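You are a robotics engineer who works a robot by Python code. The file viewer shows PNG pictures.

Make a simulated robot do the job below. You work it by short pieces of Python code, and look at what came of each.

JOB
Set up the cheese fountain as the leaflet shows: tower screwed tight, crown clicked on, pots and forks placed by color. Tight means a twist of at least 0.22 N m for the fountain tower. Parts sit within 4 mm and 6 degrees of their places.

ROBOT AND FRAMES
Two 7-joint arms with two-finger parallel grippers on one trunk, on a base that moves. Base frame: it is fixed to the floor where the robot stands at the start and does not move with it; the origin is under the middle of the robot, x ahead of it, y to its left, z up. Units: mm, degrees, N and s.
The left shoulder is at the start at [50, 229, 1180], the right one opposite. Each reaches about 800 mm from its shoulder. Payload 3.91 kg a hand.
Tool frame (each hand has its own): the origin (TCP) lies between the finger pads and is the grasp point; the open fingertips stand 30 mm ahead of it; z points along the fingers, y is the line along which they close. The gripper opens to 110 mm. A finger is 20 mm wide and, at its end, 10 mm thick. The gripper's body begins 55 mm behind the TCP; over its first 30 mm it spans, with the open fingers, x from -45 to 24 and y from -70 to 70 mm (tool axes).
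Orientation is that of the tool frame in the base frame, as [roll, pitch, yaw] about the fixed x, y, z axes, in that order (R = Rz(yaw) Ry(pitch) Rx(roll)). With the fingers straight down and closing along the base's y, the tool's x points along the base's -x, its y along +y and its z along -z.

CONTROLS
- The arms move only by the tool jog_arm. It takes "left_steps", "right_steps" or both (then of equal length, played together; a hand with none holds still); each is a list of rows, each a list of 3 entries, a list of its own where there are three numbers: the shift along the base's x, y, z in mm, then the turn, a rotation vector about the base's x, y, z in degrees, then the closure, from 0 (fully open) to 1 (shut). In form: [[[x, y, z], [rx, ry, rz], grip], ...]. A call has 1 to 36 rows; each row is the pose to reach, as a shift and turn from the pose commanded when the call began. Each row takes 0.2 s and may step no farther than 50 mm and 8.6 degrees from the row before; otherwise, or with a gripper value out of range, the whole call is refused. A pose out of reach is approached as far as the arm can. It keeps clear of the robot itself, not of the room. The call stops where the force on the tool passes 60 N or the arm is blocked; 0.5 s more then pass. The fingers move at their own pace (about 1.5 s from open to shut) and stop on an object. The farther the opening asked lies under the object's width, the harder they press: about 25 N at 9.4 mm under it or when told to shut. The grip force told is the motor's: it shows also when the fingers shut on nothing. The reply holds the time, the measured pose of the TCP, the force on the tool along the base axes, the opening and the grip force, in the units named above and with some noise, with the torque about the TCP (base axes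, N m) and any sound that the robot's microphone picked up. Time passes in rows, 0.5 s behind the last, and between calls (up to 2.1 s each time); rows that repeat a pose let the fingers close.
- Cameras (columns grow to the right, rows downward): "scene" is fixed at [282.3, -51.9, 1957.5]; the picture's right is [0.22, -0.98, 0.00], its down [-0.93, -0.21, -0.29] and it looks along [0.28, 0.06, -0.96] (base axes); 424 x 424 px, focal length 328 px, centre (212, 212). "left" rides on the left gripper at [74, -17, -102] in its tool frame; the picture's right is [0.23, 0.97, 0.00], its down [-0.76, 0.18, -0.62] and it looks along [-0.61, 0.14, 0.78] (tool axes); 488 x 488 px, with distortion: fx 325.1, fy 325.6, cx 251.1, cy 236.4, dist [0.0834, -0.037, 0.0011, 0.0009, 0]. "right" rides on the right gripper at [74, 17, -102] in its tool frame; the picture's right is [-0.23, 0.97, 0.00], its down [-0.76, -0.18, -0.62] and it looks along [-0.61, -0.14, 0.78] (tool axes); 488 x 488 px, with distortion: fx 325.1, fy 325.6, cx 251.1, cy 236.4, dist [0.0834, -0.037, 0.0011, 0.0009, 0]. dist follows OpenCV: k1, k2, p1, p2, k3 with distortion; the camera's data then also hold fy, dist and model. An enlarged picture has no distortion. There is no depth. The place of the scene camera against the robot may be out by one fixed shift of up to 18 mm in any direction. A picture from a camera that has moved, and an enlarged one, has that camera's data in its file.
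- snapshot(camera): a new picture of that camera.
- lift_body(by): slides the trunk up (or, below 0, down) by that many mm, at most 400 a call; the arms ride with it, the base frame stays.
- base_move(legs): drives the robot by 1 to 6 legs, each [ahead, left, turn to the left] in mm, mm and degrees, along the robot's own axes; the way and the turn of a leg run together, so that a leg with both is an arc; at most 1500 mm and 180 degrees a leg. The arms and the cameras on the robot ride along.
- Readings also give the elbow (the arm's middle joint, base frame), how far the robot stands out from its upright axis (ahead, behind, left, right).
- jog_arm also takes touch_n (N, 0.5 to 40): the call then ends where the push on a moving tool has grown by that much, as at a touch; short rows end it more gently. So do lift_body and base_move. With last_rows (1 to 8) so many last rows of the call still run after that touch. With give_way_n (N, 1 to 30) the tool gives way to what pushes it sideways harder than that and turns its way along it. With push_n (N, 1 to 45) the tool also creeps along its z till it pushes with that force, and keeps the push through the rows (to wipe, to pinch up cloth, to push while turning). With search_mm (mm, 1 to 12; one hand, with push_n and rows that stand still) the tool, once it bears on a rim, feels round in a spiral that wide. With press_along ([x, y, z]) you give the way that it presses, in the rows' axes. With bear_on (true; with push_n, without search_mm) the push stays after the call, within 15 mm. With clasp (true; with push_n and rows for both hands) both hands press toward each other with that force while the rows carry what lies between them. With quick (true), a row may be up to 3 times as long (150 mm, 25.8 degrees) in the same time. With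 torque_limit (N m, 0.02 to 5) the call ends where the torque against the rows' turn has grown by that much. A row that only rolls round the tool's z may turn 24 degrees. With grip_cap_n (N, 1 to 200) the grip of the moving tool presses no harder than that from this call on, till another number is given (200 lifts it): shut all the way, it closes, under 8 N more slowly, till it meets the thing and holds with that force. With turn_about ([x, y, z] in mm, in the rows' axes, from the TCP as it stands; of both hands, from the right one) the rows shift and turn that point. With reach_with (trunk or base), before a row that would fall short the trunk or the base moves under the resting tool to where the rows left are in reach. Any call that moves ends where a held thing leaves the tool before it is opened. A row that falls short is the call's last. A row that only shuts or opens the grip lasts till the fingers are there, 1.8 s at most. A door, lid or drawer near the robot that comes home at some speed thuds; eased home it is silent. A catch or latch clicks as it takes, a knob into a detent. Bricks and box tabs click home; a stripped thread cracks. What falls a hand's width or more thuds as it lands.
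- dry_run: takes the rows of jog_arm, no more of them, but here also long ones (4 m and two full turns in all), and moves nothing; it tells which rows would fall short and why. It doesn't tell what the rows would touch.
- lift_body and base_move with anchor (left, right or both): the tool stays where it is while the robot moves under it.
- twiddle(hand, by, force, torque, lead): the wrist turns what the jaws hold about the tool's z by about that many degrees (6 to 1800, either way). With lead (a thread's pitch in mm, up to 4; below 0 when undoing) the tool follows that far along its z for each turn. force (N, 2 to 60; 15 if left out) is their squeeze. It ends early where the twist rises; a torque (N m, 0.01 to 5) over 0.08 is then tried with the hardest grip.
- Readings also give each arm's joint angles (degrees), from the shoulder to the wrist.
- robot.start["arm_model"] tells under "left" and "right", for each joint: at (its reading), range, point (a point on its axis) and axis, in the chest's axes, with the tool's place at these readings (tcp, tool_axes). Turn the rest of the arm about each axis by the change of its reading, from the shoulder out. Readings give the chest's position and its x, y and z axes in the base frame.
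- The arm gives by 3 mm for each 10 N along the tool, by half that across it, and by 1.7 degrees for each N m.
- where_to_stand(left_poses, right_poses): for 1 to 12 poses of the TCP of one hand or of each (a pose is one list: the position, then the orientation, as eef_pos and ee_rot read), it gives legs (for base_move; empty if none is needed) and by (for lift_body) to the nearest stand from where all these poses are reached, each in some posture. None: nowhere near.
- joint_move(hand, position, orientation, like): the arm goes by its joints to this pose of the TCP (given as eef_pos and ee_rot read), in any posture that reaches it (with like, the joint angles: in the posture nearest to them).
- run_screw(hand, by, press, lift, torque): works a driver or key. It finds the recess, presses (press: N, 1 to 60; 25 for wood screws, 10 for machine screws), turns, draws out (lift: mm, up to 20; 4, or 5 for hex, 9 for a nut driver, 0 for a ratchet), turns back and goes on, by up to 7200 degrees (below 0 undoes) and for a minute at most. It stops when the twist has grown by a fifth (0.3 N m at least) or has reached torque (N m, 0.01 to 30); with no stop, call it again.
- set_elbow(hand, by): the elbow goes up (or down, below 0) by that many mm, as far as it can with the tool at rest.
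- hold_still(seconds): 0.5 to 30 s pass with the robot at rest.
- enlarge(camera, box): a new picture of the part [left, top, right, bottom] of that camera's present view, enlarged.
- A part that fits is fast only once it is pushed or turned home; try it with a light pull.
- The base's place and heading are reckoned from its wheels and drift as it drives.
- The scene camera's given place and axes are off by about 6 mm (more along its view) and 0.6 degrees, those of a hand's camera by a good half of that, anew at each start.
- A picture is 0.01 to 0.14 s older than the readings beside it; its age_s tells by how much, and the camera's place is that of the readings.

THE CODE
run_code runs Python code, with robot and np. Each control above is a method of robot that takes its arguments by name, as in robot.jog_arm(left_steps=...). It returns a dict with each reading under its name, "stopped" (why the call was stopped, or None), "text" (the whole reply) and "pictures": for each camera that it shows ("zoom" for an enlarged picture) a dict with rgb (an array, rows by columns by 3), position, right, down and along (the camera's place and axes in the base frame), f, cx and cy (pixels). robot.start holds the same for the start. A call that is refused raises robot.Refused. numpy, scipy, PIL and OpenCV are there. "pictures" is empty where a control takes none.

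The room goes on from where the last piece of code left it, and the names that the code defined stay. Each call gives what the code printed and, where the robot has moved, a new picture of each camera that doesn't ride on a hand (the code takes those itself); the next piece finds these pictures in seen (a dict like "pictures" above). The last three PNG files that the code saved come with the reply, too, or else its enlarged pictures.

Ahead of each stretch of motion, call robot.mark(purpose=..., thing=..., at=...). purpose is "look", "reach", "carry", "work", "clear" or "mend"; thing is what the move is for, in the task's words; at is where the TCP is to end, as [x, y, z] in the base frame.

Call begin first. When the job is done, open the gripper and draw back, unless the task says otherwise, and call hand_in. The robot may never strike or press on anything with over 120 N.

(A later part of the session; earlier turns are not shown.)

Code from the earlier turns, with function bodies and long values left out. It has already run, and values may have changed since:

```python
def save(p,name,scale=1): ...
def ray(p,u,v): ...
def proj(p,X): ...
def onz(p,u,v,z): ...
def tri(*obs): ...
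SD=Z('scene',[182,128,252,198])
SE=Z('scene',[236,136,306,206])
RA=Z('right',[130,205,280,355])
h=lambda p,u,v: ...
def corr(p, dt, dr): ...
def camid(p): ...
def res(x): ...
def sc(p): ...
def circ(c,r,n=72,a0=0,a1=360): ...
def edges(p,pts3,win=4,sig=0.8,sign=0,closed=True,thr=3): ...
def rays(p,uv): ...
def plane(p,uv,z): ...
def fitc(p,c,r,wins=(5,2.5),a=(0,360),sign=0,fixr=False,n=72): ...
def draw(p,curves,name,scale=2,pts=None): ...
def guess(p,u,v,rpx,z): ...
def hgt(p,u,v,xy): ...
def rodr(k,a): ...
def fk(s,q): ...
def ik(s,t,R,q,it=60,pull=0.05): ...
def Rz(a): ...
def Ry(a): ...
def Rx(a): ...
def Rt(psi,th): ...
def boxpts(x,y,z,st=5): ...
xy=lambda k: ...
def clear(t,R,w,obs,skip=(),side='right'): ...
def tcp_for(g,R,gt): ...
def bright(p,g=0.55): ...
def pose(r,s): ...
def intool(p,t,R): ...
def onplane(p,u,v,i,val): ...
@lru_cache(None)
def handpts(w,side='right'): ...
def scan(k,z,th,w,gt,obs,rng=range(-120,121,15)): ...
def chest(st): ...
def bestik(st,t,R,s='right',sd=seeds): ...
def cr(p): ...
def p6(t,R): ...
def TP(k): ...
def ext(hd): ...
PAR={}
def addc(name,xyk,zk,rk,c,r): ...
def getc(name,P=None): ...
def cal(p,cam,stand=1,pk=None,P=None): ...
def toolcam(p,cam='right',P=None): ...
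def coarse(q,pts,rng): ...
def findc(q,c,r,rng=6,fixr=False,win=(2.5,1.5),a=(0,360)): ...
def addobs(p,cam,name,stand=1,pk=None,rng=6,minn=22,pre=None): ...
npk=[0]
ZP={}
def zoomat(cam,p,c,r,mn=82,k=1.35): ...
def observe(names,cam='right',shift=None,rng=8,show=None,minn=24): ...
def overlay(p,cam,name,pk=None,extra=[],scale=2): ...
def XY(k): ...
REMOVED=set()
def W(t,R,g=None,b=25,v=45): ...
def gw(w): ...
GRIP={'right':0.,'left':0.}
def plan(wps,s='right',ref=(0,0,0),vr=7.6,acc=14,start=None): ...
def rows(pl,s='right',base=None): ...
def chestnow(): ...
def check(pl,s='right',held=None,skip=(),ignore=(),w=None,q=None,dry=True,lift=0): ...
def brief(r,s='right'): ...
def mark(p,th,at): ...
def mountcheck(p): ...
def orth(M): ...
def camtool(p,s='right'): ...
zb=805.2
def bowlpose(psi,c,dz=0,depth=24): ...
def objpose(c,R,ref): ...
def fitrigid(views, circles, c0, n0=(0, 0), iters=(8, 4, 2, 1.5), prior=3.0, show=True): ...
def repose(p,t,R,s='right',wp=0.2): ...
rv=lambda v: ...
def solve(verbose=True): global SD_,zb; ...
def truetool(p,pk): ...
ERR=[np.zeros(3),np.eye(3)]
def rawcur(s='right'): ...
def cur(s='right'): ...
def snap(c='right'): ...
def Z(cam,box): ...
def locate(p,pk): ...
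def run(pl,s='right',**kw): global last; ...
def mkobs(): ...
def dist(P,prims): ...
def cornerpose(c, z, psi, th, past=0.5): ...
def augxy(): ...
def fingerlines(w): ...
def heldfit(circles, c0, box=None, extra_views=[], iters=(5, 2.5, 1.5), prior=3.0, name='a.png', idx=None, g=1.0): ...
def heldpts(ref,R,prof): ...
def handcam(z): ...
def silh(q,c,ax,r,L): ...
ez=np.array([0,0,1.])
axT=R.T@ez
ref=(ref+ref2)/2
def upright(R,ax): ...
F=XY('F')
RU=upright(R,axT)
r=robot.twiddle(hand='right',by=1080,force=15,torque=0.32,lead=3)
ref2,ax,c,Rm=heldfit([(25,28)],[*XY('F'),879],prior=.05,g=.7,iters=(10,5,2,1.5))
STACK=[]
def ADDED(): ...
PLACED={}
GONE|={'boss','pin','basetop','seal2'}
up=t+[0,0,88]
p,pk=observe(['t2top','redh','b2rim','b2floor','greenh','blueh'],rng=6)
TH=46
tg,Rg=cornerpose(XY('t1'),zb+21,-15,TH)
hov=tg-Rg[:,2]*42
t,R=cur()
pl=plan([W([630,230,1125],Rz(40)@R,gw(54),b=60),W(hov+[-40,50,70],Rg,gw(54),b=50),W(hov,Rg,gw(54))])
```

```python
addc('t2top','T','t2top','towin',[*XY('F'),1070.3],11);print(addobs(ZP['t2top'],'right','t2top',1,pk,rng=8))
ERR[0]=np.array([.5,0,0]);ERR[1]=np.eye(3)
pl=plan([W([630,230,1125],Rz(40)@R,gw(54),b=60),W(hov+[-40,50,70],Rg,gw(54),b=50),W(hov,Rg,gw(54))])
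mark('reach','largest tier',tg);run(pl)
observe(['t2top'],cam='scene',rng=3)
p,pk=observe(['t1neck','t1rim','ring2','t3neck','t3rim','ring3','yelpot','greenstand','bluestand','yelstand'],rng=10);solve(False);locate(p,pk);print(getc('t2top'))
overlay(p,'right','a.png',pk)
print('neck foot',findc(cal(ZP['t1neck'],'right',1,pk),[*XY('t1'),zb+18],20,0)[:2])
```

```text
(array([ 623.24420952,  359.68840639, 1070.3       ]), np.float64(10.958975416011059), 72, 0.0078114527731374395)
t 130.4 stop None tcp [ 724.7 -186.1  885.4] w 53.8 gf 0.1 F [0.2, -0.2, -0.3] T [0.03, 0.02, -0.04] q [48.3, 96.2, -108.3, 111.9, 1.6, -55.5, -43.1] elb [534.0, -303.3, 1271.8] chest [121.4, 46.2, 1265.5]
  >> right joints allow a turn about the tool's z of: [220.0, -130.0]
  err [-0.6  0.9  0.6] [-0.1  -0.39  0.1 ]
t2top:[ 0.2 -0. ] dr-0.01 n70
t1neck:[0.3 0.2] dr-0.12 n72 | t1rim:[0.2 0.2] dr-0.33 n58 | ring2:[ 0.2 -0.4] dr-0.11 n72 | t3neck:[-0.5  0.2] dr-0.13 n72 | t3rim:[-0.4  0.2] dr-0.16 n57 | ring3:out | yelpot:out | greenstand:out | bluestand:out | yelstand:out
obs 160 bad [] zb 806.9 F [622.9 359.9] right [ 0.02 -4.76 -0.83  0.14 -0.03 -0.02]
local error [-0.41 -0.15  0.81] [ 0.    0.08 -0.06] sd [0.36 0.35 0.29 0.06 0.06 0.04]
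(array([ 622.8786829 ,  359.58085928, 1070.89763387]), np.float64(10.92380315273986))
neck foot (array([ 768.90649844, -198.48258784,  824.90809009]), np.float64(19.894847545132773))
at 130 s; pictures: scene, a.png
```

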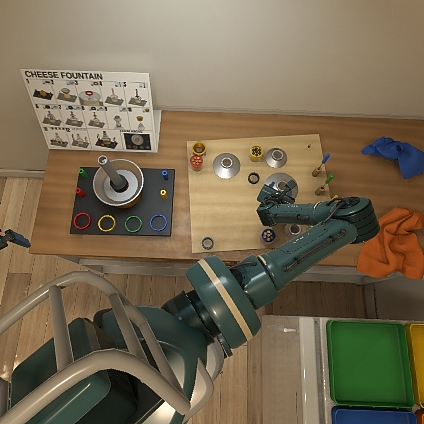

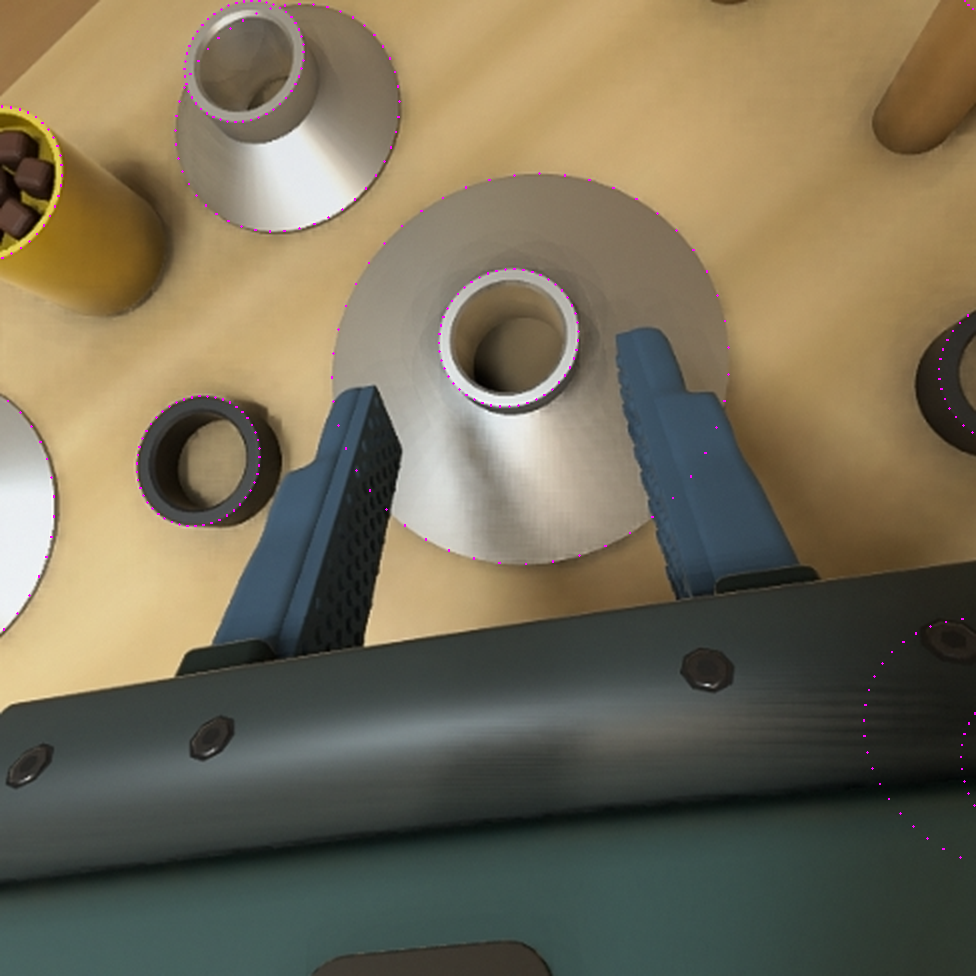

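```python
def footz(q,k,u,v):
    o,d=ray(q,u/2,v/2);c=XY(k);a=d[:2]@d[:2];b=2*d[:2]@(o[:2]-c);cc=(o[:2]-c)@(o[:2]-c)-400;s=(-b-np.sqrt(b*b-4*a*cc))/(2*a);return round((o+s*d)[2]-zb,1)
print(footz(cal(SE,'scene'),'t1',553,677),footz(cal(SE,'scene'),'t3',497,298),footz(cal(SD,'scene'),'t2',541,492),footz(cal(RA,'right',0,'pkR0'),'t4',622,369),footz(cal(p,'right',1,pk),'t3',268,142))
overlay(ZP['t1neck'],'right','b.png',pk,extra=[circ([*XY('t1'),zb+18],20),circ([*XY('t1'),zb+27],16.2),circ([*XY('t1'),zb],16.2)])
```

```text
17.5 19.0 17.6 16.4 17.3
at 130 s; pictures: b.png
```

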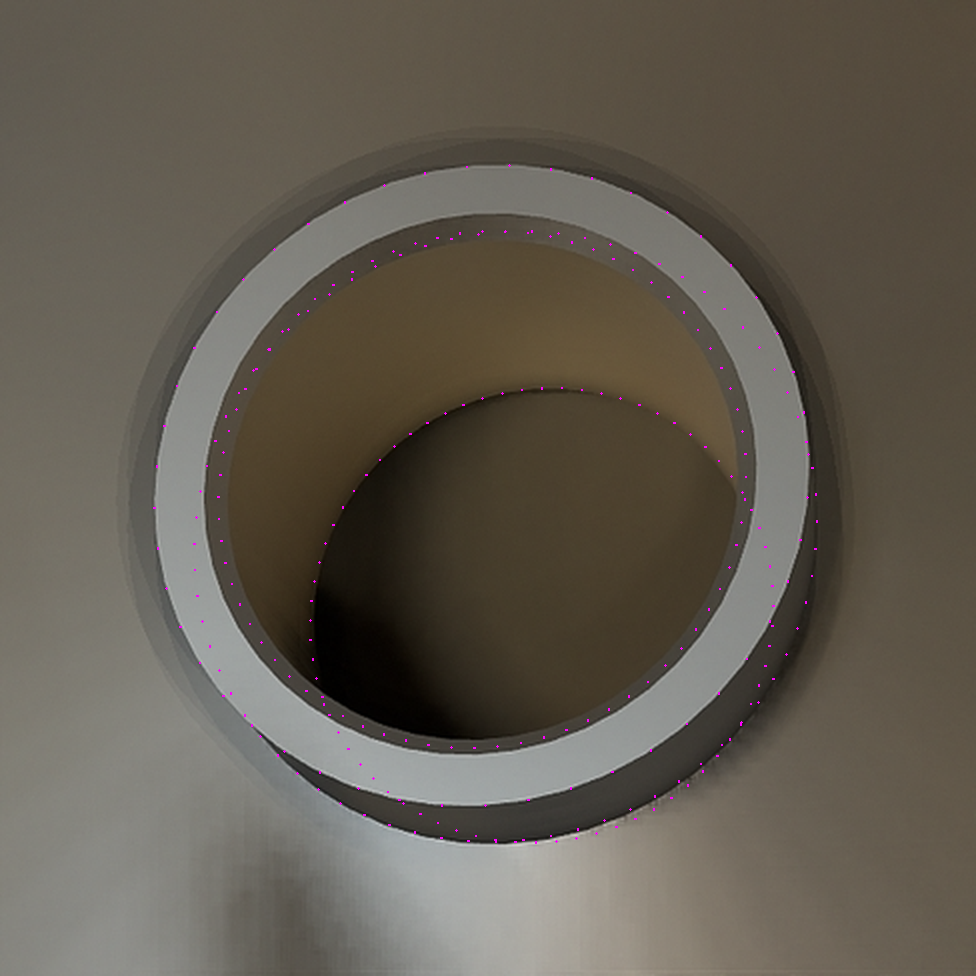

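```python
def gripreport(k,ztop):
    t,R=cur();print('corner above board',round((t+R@[-9.5,0,30])[2]-zb,1),'top centre in tool',(R.T@(np.r_[XY(k),zb+ztop]-t)).round(1))
tg,Rg=cornerpose(XY('t1'),zb+20.7,-15,TH,past=1.0)
pl=plan([W(tg,Rg,gw(50),v=22)])+[(tg,Rg,gw(28))]
r=run(pl);gripreport('t1',28)
def tiercirc(Rr): return [(28,19.95),(28,16.9),(1.9,Rr)]
ref,ax,c,Rm=heldfit(tiercirc(63.95),[*XY('t1'),zb],box=[90,50,420,380],iters=(6,3,2,1.2));print(ref,ax)
```

```text
t 132.1 stop None tcp [ 755.4 -194.   854.7] w 39.4 gf 25.1 F [-0.9, -0.1, 0.2] T [0.01, 0.02, -0.05] q [47.1, 90.3, -108.8, 100.8, 1.8, -49.5, -40.8] elb [548.9, -288.9, 1248.8] chest [121.3, 46.2, 1265.5]
  >> right joints allow a turn about the tool's z of: [210.0, -130.0]
  err [-0.6  0.8  0.2] [0.1  0.15 0.11]
corner above board 20.9 top centre in tool [-4.5  0.7 25. ]
fit [ 7.6976e+02 -1.9773e+02  8.0829e+02  6.0000e-02  2.0000e-02] inliers 189 / 189
[-23.27440766  -0.28919487  43.80304499] [ 7.17614268e-01  1.75379953e-05 -6.96440781e-01]
at 132 s; pictures: scene, a.png
```

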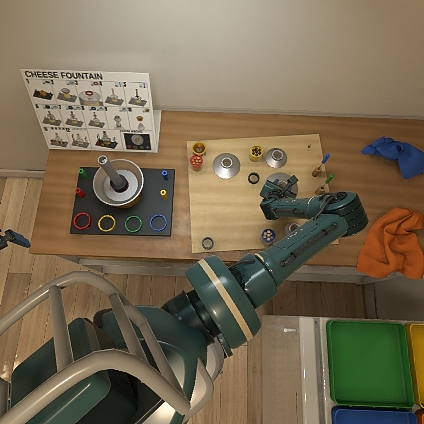

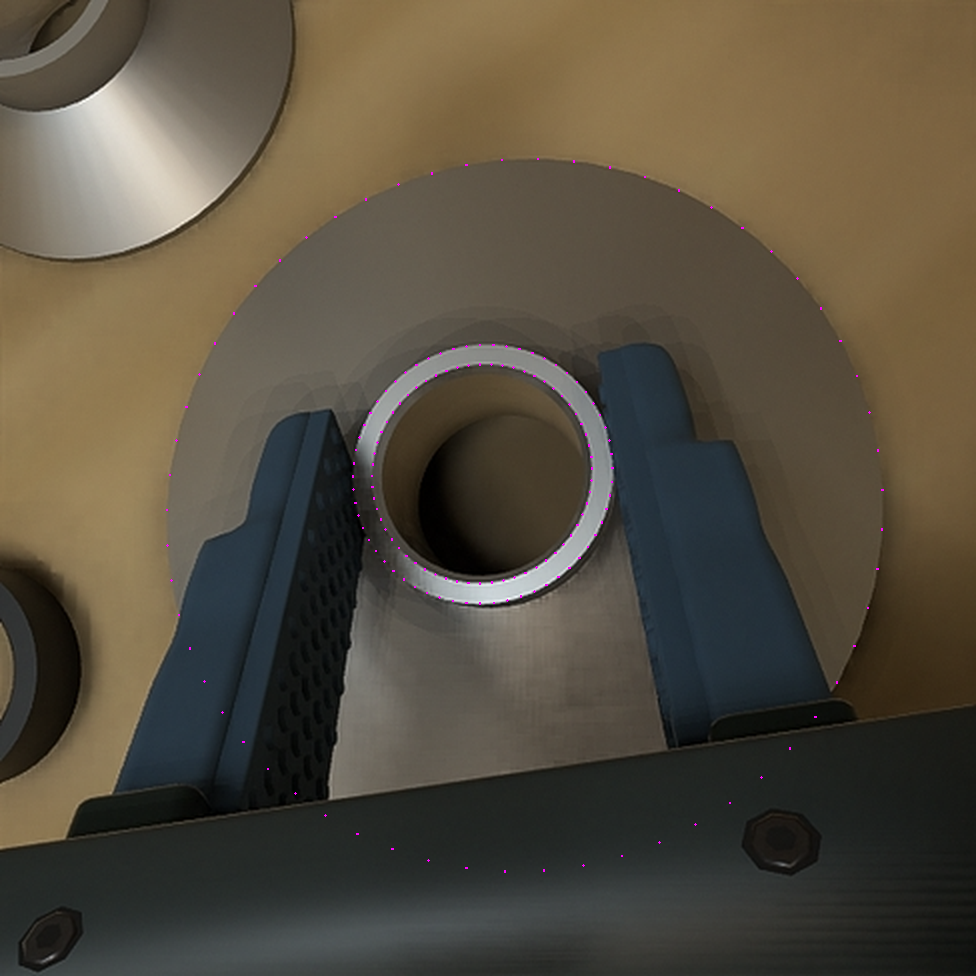

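```python
PSF=30;ZTOP=1070.9
def carry_to_tower(ref,ax,prof,name,via=None,lift=70,psi=PSF,w=40,go=True,zend=902):
    t,R=cur();T_=XY('T');psi0=np.degrees(np.arctan2(R[1,0],R[0,0]));Rp=upright(Rz(psi-psi0)@R,ax);hp=heldpts(ref,R,prof);c=t+R@ref
    d=c[:2]-T_;d/=np.linalg.norm(d)
    wps=(via or [W(t+[0,0,lift],R,b=35,v=30)])+[W(objpose([*(T_+d*(prof[0][1]+55)),ZTOP+27],Rz((psi0-psi)*.12)@Rp,ref),Rz((psi0-psi)*.12)@Rp,b=55),W(objpose([*T_,ZTOP+27],Rp,ref),Rp,b=14),W(objpose([*T_,ZTOP+4.5],Rp,ref),Rp,v=10)]
    pl=plan(wps,ref=ref,acc=11);check(pl,held=hp,w=w,dry=not go)
    if go: mark('carry',name,objpose([*T_,zend],Rp,ref));run(pl)
    return pl
def sight(ref,circles,marks=['t2top','greenh','redh','blueh','yelh'],box=[90,50,420,380],prior=3.):
    p,pk=observe(marks,rng=8);solve(False);locate(p,pk);t,R=cur()
    ref2,ax,c,Rm=heldfit(circles,t+R@ref,box=box,iters=(4,2,1.2),prior=prior);print('ref',ref2.round(2),'moved in grip',(ref2-ref).round(2),'bottom - tower',(c-[*XY('T'),ZTOP]).round(2),'lean',(Rm[:2,2]*57.3).round(2))
    return ref2,ax
REMOVED.add('t1');GONE|={'t1neck','t1rim'}
carry_to_tower(ref,ax,[(0,64),(28,20)],'largest tier')
ref,ax=sight(ref,tiercirc(63.95));overlay(ZP['t2top'],'right','b.png',f'pk{npk[0]}')
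```

```text
20 rows; ik err 0.0 margin 9 q_end [ 80.  33. -79. 106.  37. -94. -96.] elbow [ 615.   12. 1220.] | held/t3:20.2@0 held/ring2:22.4@0 fing/tower2:24.4@19 held/tower2:27.3@15 fing/board:27.9@0 held/ring3:52.4@0
t 136.5 stop None tcp [ 609.1  353.2 1121.7] w 39.9 gf 24.7 F [0.1, 0.6, -1.4] T [-0.01, 0.02, 0.02] q [82.6, 32.9, -83.1, 106.1, 38.8, -92.3, -94.3] elb [617.1, 10.3, 1232.5] chest [121.1, 45.8, 1264.8]
  >> right joints allow a turn about the tool's z of: [320.0, -110.0]
  err [-1.2  1.3 -0.1] [-0.16 -0.07 -0.13]
t2top:[0.1 1.2] dr-0.02 n72 | greenh:miss | redh:miss | blueh:[-0.3  0.9] dr-0.00 n72 | yelh:[-0.3  0.9] dr0.01 n39
obs 163 bad [('t4rim', 'scene', None, 0.8)] zb 806.9 F [622.9 360. ] right [ 0.04 -4.73 -0.83  0.15 -0.03 -0.02]
local error [ 0.18 -1.09 -0.26] [0.02 0.   0.  ] sd [0.32 0.4  0.47 0.06 0.06 0.06]
fit [ 6.22480e+02  3.59900e+02  1.07426e+03 -1.30000e-01 -1.60000e-01] inliers 189 / 189
ref [-23.23  -0.3   43.83] moved in grip [ 0.05 -0.01  0.03] bottom - tower [-0.61  0.03  3.36] lean [-0.16  0.13]
at 137 s; pictures: scene, a.png, b.png
```

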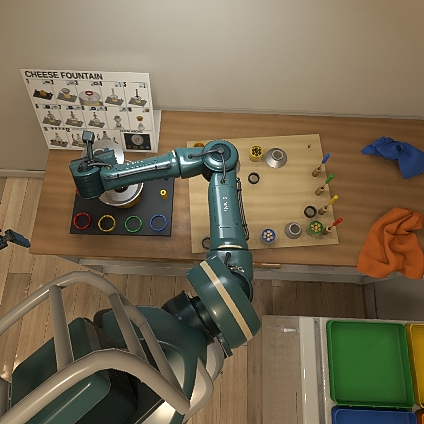

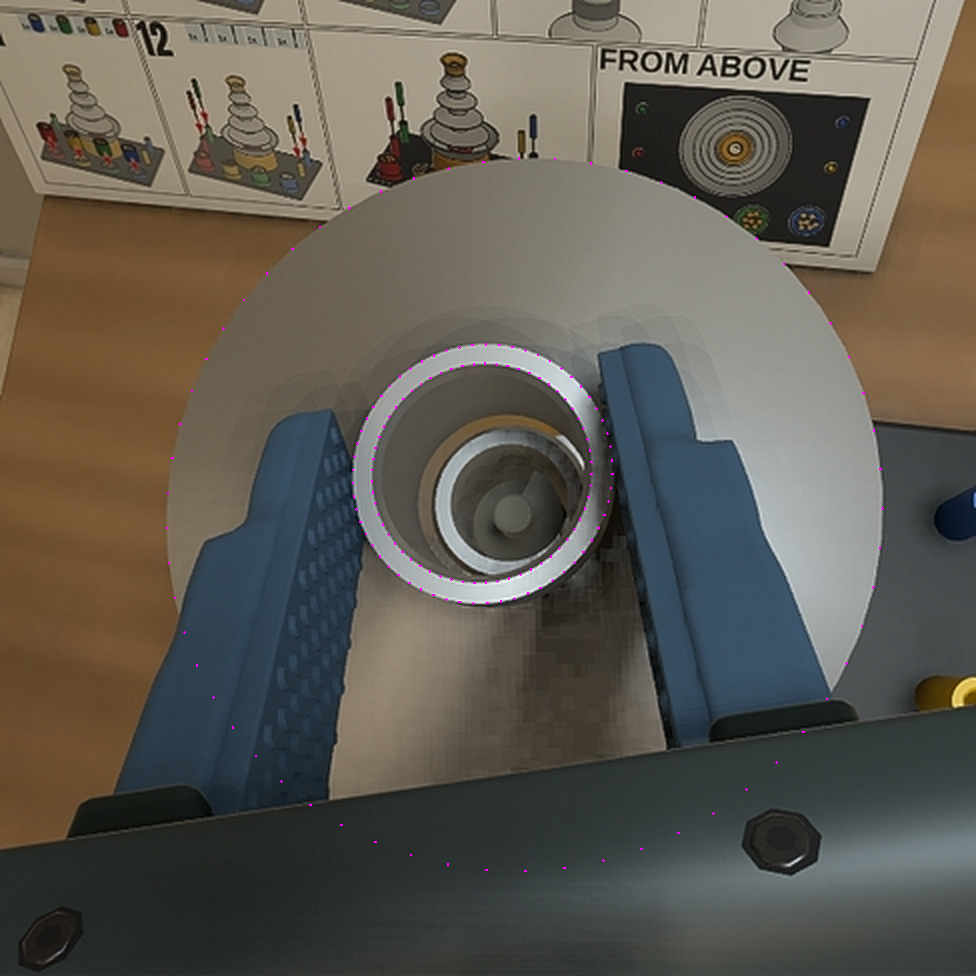

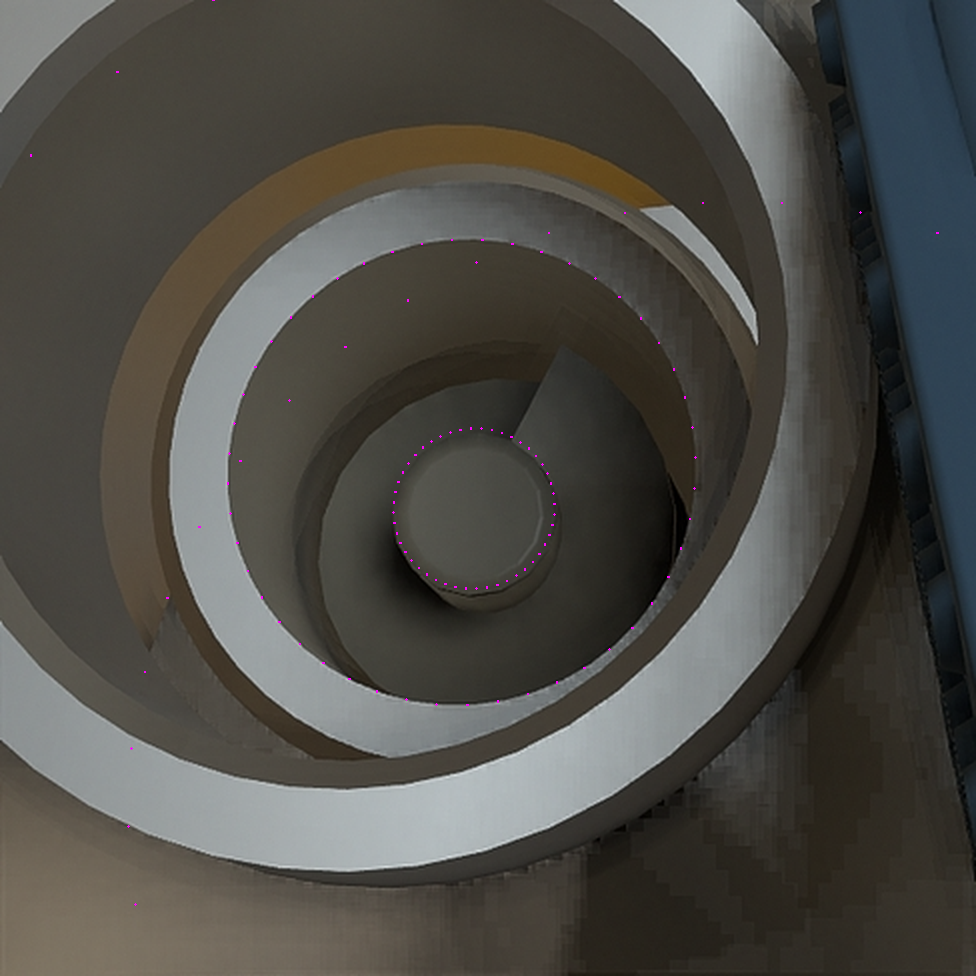

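```python
def slide(ref,ax,zseat,touch=8,w=40,go=True):
    t,R=cur();RU=upright(R,ax);T_=XY('T');F=XY('F');c=t+R@ref
    wps=[W(objpose([*T_,ZTOP-6],RU,ref),RU,v=4,b=1)] if c[2]>ZTOP-6 else []
    if c[2]>ZTOP+2.5: wps=[W(objpose([*T_,ZTOP+1.5],RU,ref),RU,v=3,b=1)]+wps
    pl=plan(wps+[W(objpose([*(F+(T_-F)*(zseat-877)/194),zseat-2],RU,ref),RU,v=12)],ref=ref,acc=5)
    check(pl,w=w,dry=False,skip=('tower2',))
    if go:
        r=run(pl,touch_n=touch);t,R=cur();print('part at',(t+R@ref).round(1),'seat',zseat)
slide(ref,ax,902)
p=snap();save(p,'a.png',2)
```

```text
18 rows; ik err 0.0 margin 23 q_end [ 68.  30. -95.  95.  21. -77. -84.] elbow [ 598.   13. 1157.] | body/tower2:6.4@17 fing/base:20.8@17 body/bowl:53.7@17 fing/bowl:55.4@17 arm/tower2:81.8@17 body/base:90.4@17
t 144.0 stop None tcp [610.1 351.3 948.8] w 39.9 gf 24.7 F [0.2, 2.4, 3.2] T [0.02, -0.03, 0.02] q [66.2, 30.3, -92.7, 95.8, 20.6, -77.4, -84.9] elb [595.5, 9.6, 1153.1] chest [120.5, 47.0, 1264.1]
  >> right joints allow a turn about the tool's z of: [260.0, -120.0]
  err [ 0.4 -1.8  1.3] [ 0.22 -0.07  0.16]
part at [623.4 358.3 901.4] seat 902
at 144 s; pictures: scene, a.png
```

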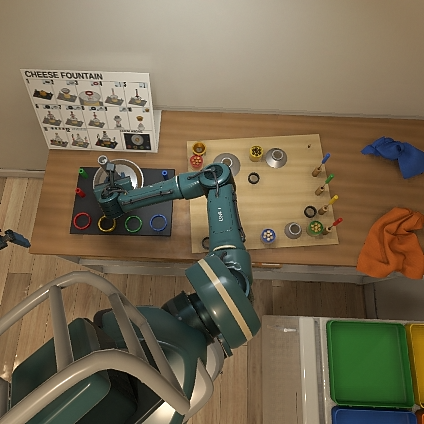

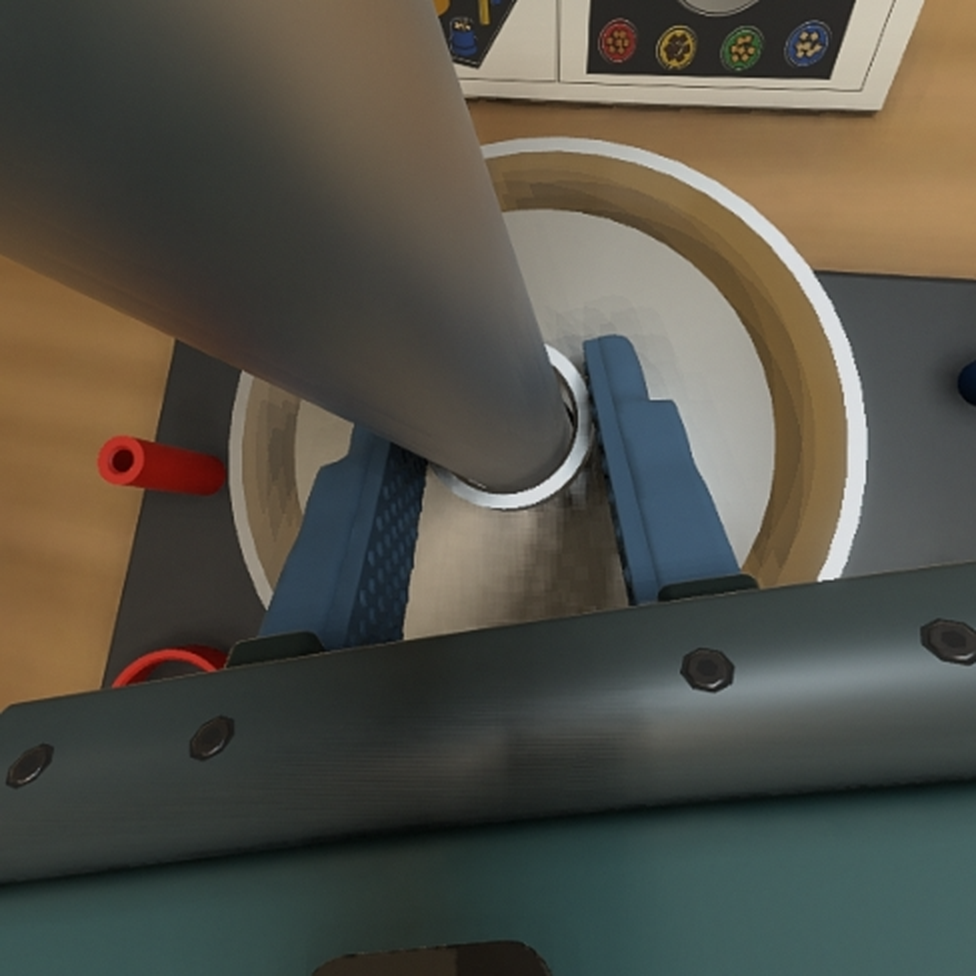

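```python
def release(name,wopen,back=48,up=22):
    t,R=cur();d=R[:,2]*[1,1,0];d/=max(np.linalg.norm(d),1e-6);b=t-d*back+[0,0,up]
    mark('clear',name,b);GRIP['right']=gw(wopen)
    pl=[(t,R,gw(wopen))]+plan([W(b,R,gw(wopen),v=35)],acc=22);run(pl)
release('largest tier',54)
STACK+=[(64,20,902,920),(20,20,920,930)]
p,pk=observe(['redh','blueh','yelh','b2rim','greenh'],rng=8);solve(False);locate(p,pk)
ref_,ax_,c,Rm=heldfit(tiercirc(63.95),[*XY('F'),902],box=[90,30,420,360],iters=(5,2,1.2));print(c-[*XY('F'),0])
t,R=cur()
for psi in (10,40,70,100):
    tg,Rg=cornerpose(XY('ring1'),zb+4,psi,TH,past=1.5);hov=tg-Rg[:,2]*42;print(psi)
    pl=plan([W(t+[-20,-110,10],Rt((psi+60)/3,TH),gw(56),b=50),W(hov+[0,20,30],Rg,gw(56),b=25),W(hov,Rg,gw(56)),W(tg,Rg)]);q=check(pl,skip=('ring1',))
```

```text
t 146.3 stop None tcp [568.  326.5 968.5] w 54.3 gf 0.1 F [0.2, -0.5, -0.3] T [0.04, 0.03, 0.0] q [66.0, 31.6, -92.7, 107.0, 19.8, -86.8, -81.4] elb [602.6, 3.6, 1152.0] chest [121.1, 47.4, 1263.1]
  >> right joints allow a turn about the tool's z of: [250.0, -130.0]
  err [-0.7 -0.6 -2.3] [-0.  0. -0.]
redh:[ 0.4 -1.3] dr-0.02 n72 | blueh:out | yelh:[ 0.1 -0.8] dr-0.01 n36 | b2rim:[ 0.1 -1.1] dr-0.21 n54 | greenh:[ 0.3 -1.2] dr-0.03 n70
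obs 167 bad [('t4rim', 'scene', None, 0.8)] zb 806.9 F [622.9 359.9] right [ 0.04 -4.75 -0.83  0.14 -0.03 -0.02]
local error [-0.26  1.01  0.34] [-0.01  0.03  0.04] sd [0.33 0.32 0.22 0.06 0.05 0.03]
fit [ 6.2328e+02  3.5924e+02  9.0211e+02 -1.0000e-02 -4.0000e-02] inliers 147 / 147
[ 3.80348325e-01 -6.56565344e-01  9.02106055e+02]
10
12 rows; ik err 0.0 margin 2 q_end [  29.   57. -108.  128.  -19. -100.  -46.] elbow [ 560. -188. 1100.] | fing/board:3.6@11 fing/tower2:30.5@0 body/board:37.5@11 fing/bowl:43.8@0 body/ring1:61.9@11 body/tower2:62.7@0
dry: right hand would fall short: row 9, 10, 11, 12 (row 9: the arm would meet the robot's body; short by 39.0 mm and 2.0 degrees; another posture of the arm reaches the last pose; with reach_with the robot looks for a place from which the rows are in reach)
40
13 rows; ik err 0.0 margin 0 q_end [  27.   72. -111.  129.  -40.  -72.  -59.] elbow [ 561. -242. 1157.] | fing/board:3.6@12 fing/tower2:30.8@0 body/board:37.5@12 fing/bowl:43.7@1 body/ring1:61.9@12 body/tower2:62.1@0
dry: every row is in reach
70
13 rows; ik err 0.0 margin 2 q_end [  31.   83. -111.  123.  -61.  -38.  -61.] elbow [ 556. -271. 1212.] | fing/board:3.6@12 fing/tower2:31.3@0 body/board:37.5@12 fing/bowl:43.7@1 body/ring1:61.9@12 body/tower2:62.2@0
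dry: every row is in reach
100
14 rows; ik err 189.5 margin 0 q_end [  72.   86. -144.  114.   56.   16. -172.] elbow [ 563. -269. 1237.] | fing/board:3.6@13 fing/tower2:31.3@0 body/board:37.5@13 fing/bowl:43.4@1 body/tower2:61.4@0 body/bluepot:61.7@11
dry: every row is in reach
at 146 s; pictures: scene, a.png
```

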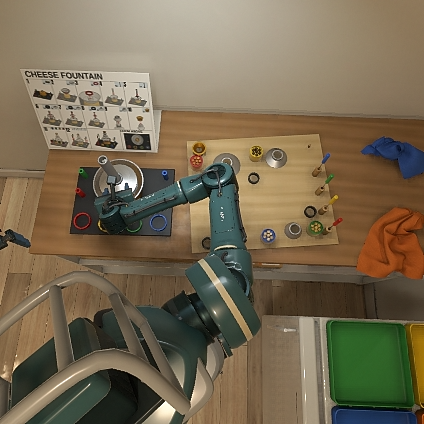

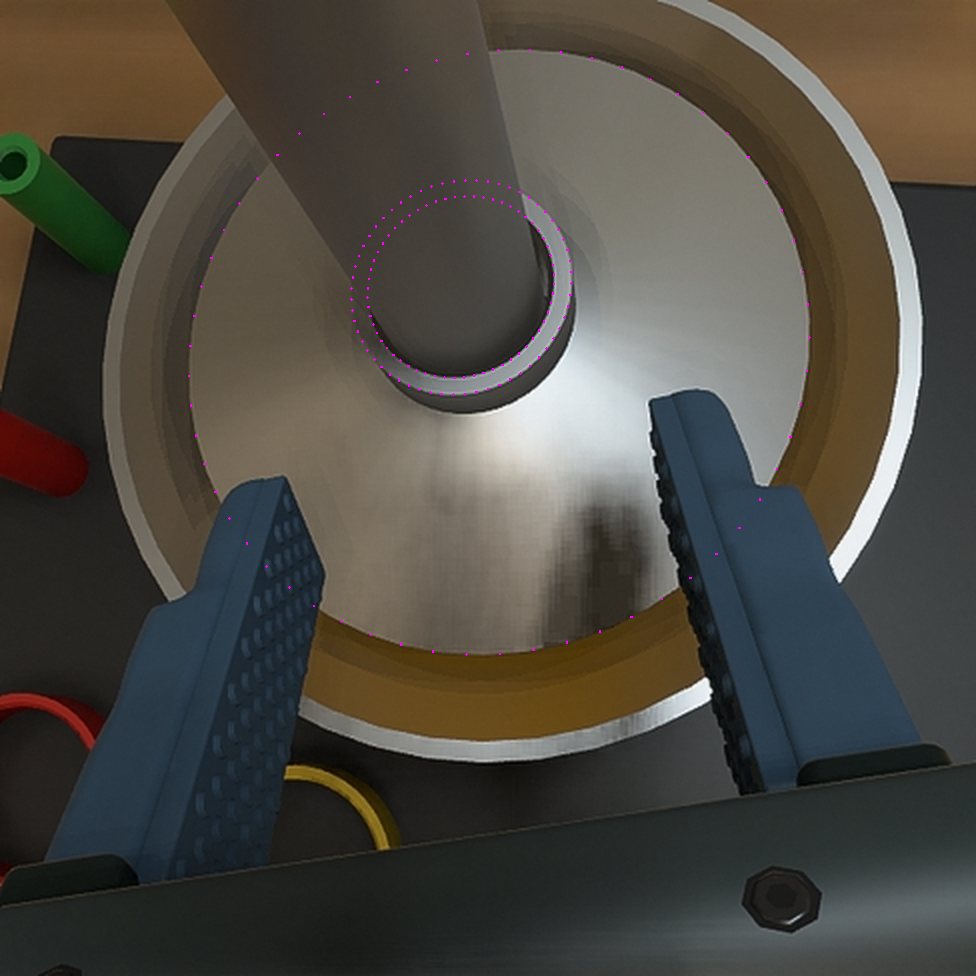

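```python
t,R=cur();psi=68
tg,Rg=cornerpose(XY('ring1'),zb+4,psi,TH,past=1.5);hov=tg-Rg[:,2]*42
pl=plan([W([575,190,935],Rt(50,TH),gw(56),b=60),W(hov+[22,25,12],Rg,gw(56),b=20),W(hov,Rg,gw(56))]);q=check(pl)
mark('reach','spacer ring',tg);run(pl)
p,pk=observe(['ring1o','bluering','greenring','yelh'],rng=10);solve(False);locate(p,pk)
overlay(p,'right','a.png',pk)
```

```text
12 rows; ik err 0.0 margin 10 q_end [  27.   90. -112.  129.  -66.  -41.  -59.] elbow [ 546. -289. 1243.] | fing/ring1:24.9@10 fing/bowl:26.2@2 fing/tower2:29.5@0 fing/board:32.8@11 fing/yelh:56.6@3 body/tower2:59.4@0
dry: every row is in reach
t 149.1 stop None tcp [488.1 -23.6 869.5] w 55.6 gf 0.1 F [0.1, 0.0, -0.4] T [-0.03, 0.01, 0.04] q [33.5, 89.8, -117.6, 129.7, -64.0, -41.2, -59.7] elb [546.6, -289.3, 1244.7] chest [121.0, 47.4, 1263.1]
  >> right joints allow a turn about the tool's z of: [230.0, -110.0]
  err [0.3 1.2 2.1] [-0.26  0.21 -0.29]
ring1o:[-0.   1.1] dr0.01 n72 | bluering:out | greenring:out | yelh:out
obs 168 bad [('t4rim', 'scene', None, 0.8)] zb 807.0 F [622.9 359.9] right [ 0.04 -4.7  -0.86  0.14 -0.03 -0.02]
local error [ 0.06 -0.51 -0.27] [-0.01  0.02 -0.13] sd [0.4  0.4  0.5  0.09 0.09 0.1 ]
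at 149 s; pictures: scene, a.png
```

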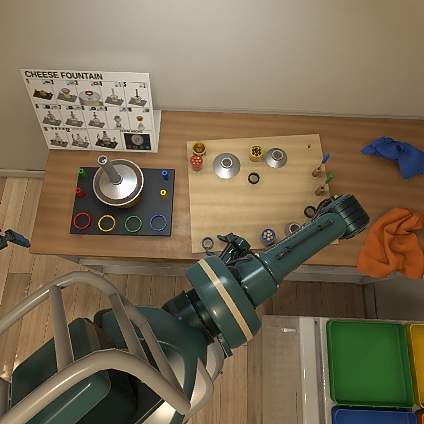

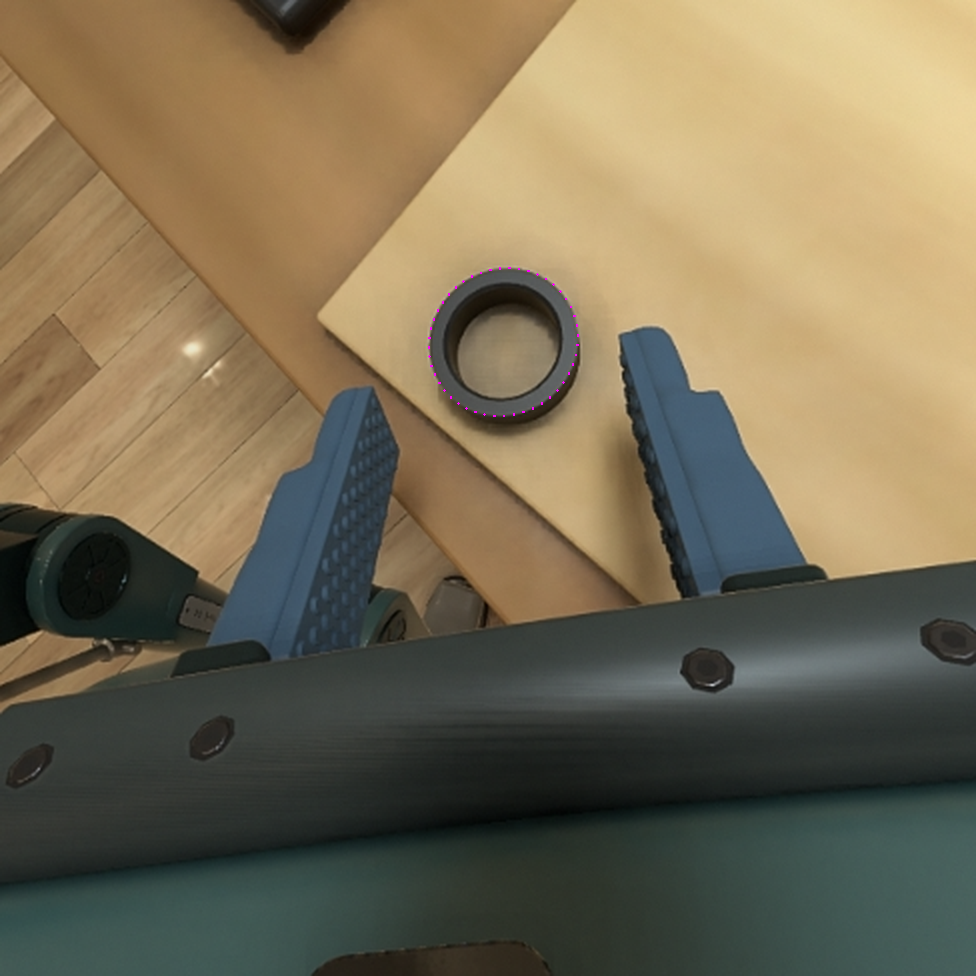

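```python
RINGC=[(14,21.0),(14,16.6),(0,15.7)]
tg,Rg=cornerpose(XY('ring1'),zb+4.5,psi,TH,past=1.8)
pl=plan([W(tg,Rg,gw(52),v=22)])+[(tg,Rg,gw(30))]
r=run(pl);gripreport('ring1',14)
ref,ax,c,Rm=heldfit(RINGC,[*XY('ring1'),zb],box=[180,130,330,280],iters=(8,4,2,1.2),prior=.3,g=.7);t,R=cur();print(ref,ax,R.T@ez)
```

```text
t 151.0 stop None tcp [499.8   4.8 838.5] w 40.1 gf 23.8 F [-0.7, 0.6, 0.0] T [0.02, 0.0, 0.02] q [34.3, 81.7, -115.4, 123.4, -58.9, -41.5, -61.2] elb [561.9, -265.7, 1207.8] chest [121.0, 47.4, 1263.1]
  >> right joints allow a turn about the tool's z of: [230.0, -110.0]
  err [ 0.9 -0.3 -0.9] [ 0.05 -0.38  0.01]
corner above board 3.6 top centre in tool [-3.4 -1.  21.4]
fit [5.0450e+02 1.6330e+01 8.0765e+02 4.6000e-01 0.0000e+00] inliers 105 / 106
[-13.13467598  -0.38148334  30.4728066 ] [ 0.71635022  0.00886382 -0.6976846 ] [ 0.72156191  0.00582369 -0.69232543]
at 151 s; pictures: scene, a.png
```

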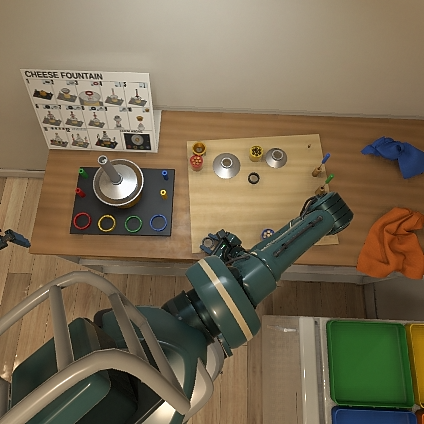

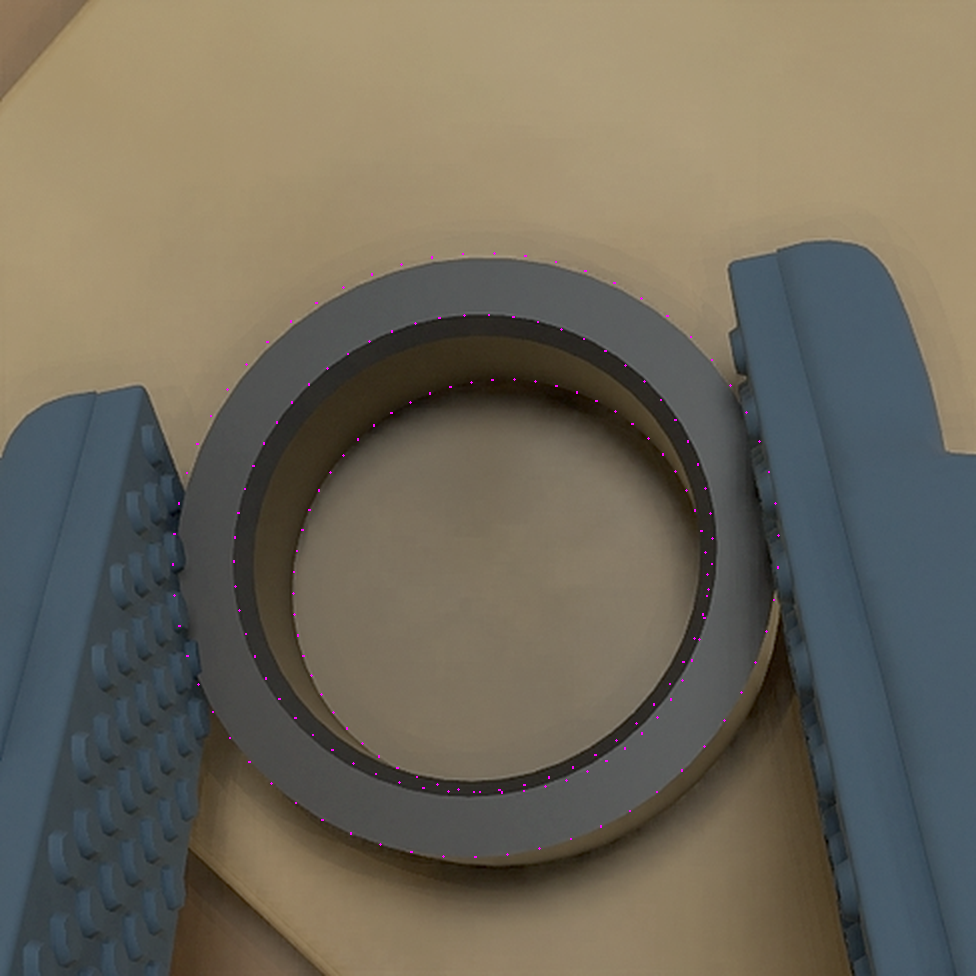

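```python
RINGC=[(14,21.0),(14,16.9),(0,15.7)]
ref,ax,c,Rm=heldfit(RINGC,c,box=[180,130,330,280],iters=(4,2,1.2),prior=.3,name=None);t,R=cur();ax=R.T@ez
REMOVED.add('ring1');GONE.add('ring1o')
carry_to_tower(ref,ax,[(0,21),(14,21)],'spacer ring',via=[W(t+[3,6,25],R,b=14,v=25),W([590,150,965],Rz(-18)@R,b=70)],zend=930)
ref,ax2=sight(ref,RINGC,box=[180,130,330,280],prior=.3)
```

```text
fit [504.46  16.67 806.31   1.45  -0.  ] inliers 161 / 162
16 rows; ik err 0.0 margin 8 q_end [ 79.  33. -81. 106.  36. -92. -95.] elbow [ 615.   12. 1215.] | held/tower2:7.6@15 fing/tower2:9.8@15 fing/board:10.2@0 body/board:43.7@0 body/tower2:79.1@15 body/bluepot:81.7@0
t 154.7 stop None tcp [ 611.1  353.4 1107.9] w 40.1 gf 23.9 F [0.3, 0.2, -1.1] T [0.04, -0.04, 0.0] q [85.3, 33.0, -88.4, 105.6, 39.7, -89.3, -90.9] elb [618.6, 16.0, 1240.5] chest [120.5, 46.6, 1262.7]
  >> right joints allow a turn about the tool's z of: [340.0, -110.0]
  err [-0.6 -0.1  0.3] [ 0.27 -0.07 -0.03]
t2top:[0.6 0. ] dr-0.05 n72 | greenh:[ 1.3 -0.4] dr-0.02 n72 | redh:miss | blueh:[0.8 0.3] dr-0.01 n72 | yelh:[0.9 0.4] dr0.03 n29
obs 172 bad [] zb 807.0 F [622.9 359.9] right [ 0.06 -4.71 -0.87  0.14 -0.04 -0.02]
local error [-0.82 -0.14  1.09] [0.04 0.19 0.07] sd [0.27 0.33 0.22 0.05 0.04 0.03]
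fit [ 6.21560e+02  3.60470e+02  1.07712e+03  1.75000e+00 -3.00000e-01] inliers 169 / 171
ref [-13.78  -0.65  31.7 ] moved in grip [ 0.12 -0.09  0.08] bottom - tower [-1.5   0.67  6.22] lean [-0.3  -1.75]
at 155 s; pictures: scene, a.png
```

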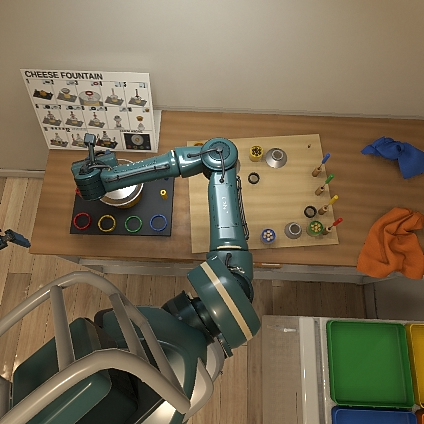

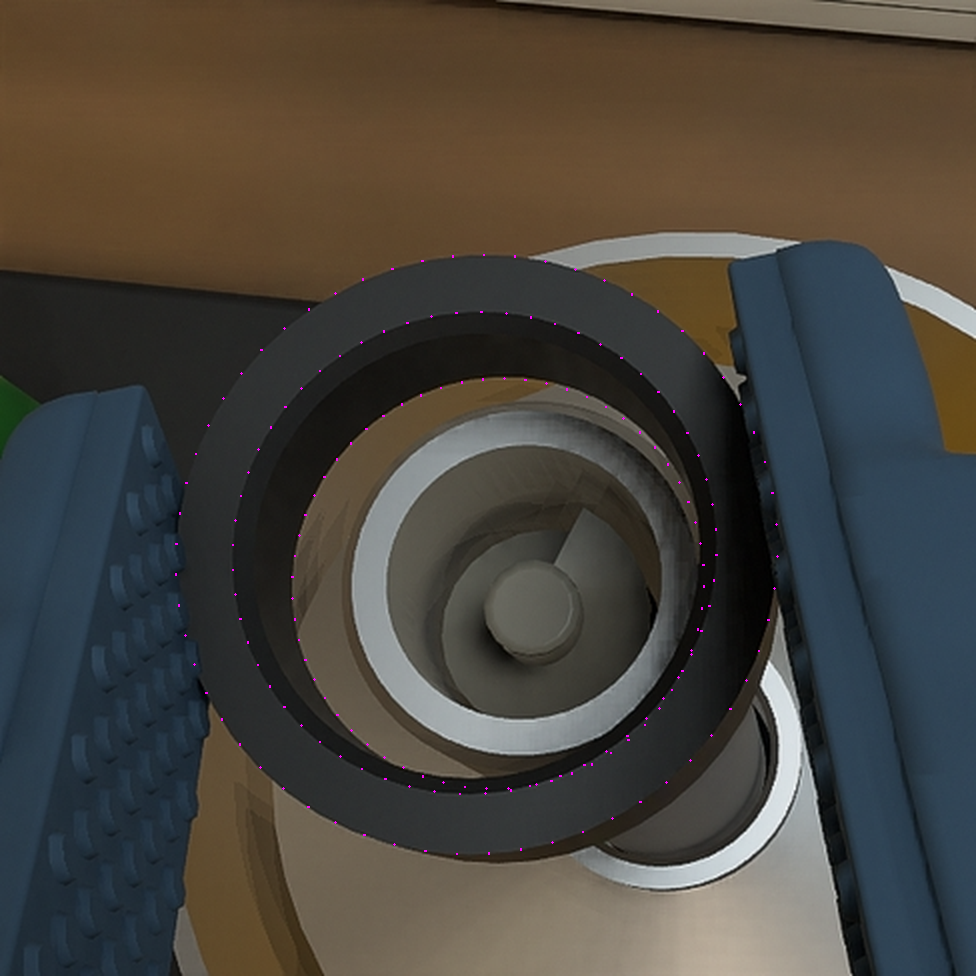

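```python
RINGC=[(14,21.0),(14,16.9),(1.2,15.7)];t,R=cur()
ref,ax2,c,Rm=heldfit(RINGC,t+R@ref,box=[180,130,330,280],iters=(3,2,1.2),prior=.3,name=None);print(c[:2]-XY('T'))
slide(ref,ax,930)
p=snap();save(p,'a.png',2)
```

```text
fit [6.2143e+02 3.6009e+02 1.0775e+03 3.1000e-01 3.0000e-02] inliers 186 / 187
[-1.63059973  0.29230523]
17 rows; ik err 0.0 margin 26 q_end [ 71.  30. -97.  97.  24. -78. -83.] elbow [ 602.   17. 1171.] | body/tower2:14.0@16 fing/base:30.1@16 fing/bowl:61.2@16 body/bowl:65.4@16 arm/tower2:81.7@16 body/base:97.4@16
t 161.4 stop None tcp [613.  353.6 959.7] w 40.1 gf 24.3 F [-1.4, 0.5, 8.3] T [-0.05, 0.05, -0.01] q [71.0, 30.0, -96.6, 96.4, 23.8, -78.0, -83.0] elb [604.4, 15.9, 1171.5] chest [120.0, 46.2, 1262.9]
  >> right joints allow a turn about the tool's z of: [280.0, -120.0]
  err [0.4 0.2 1.3] [ 0.14 -0.    0.08]
part at [623.4 360.2 929.3] seat 930
at 161 s; pictures: scene, a.png
```

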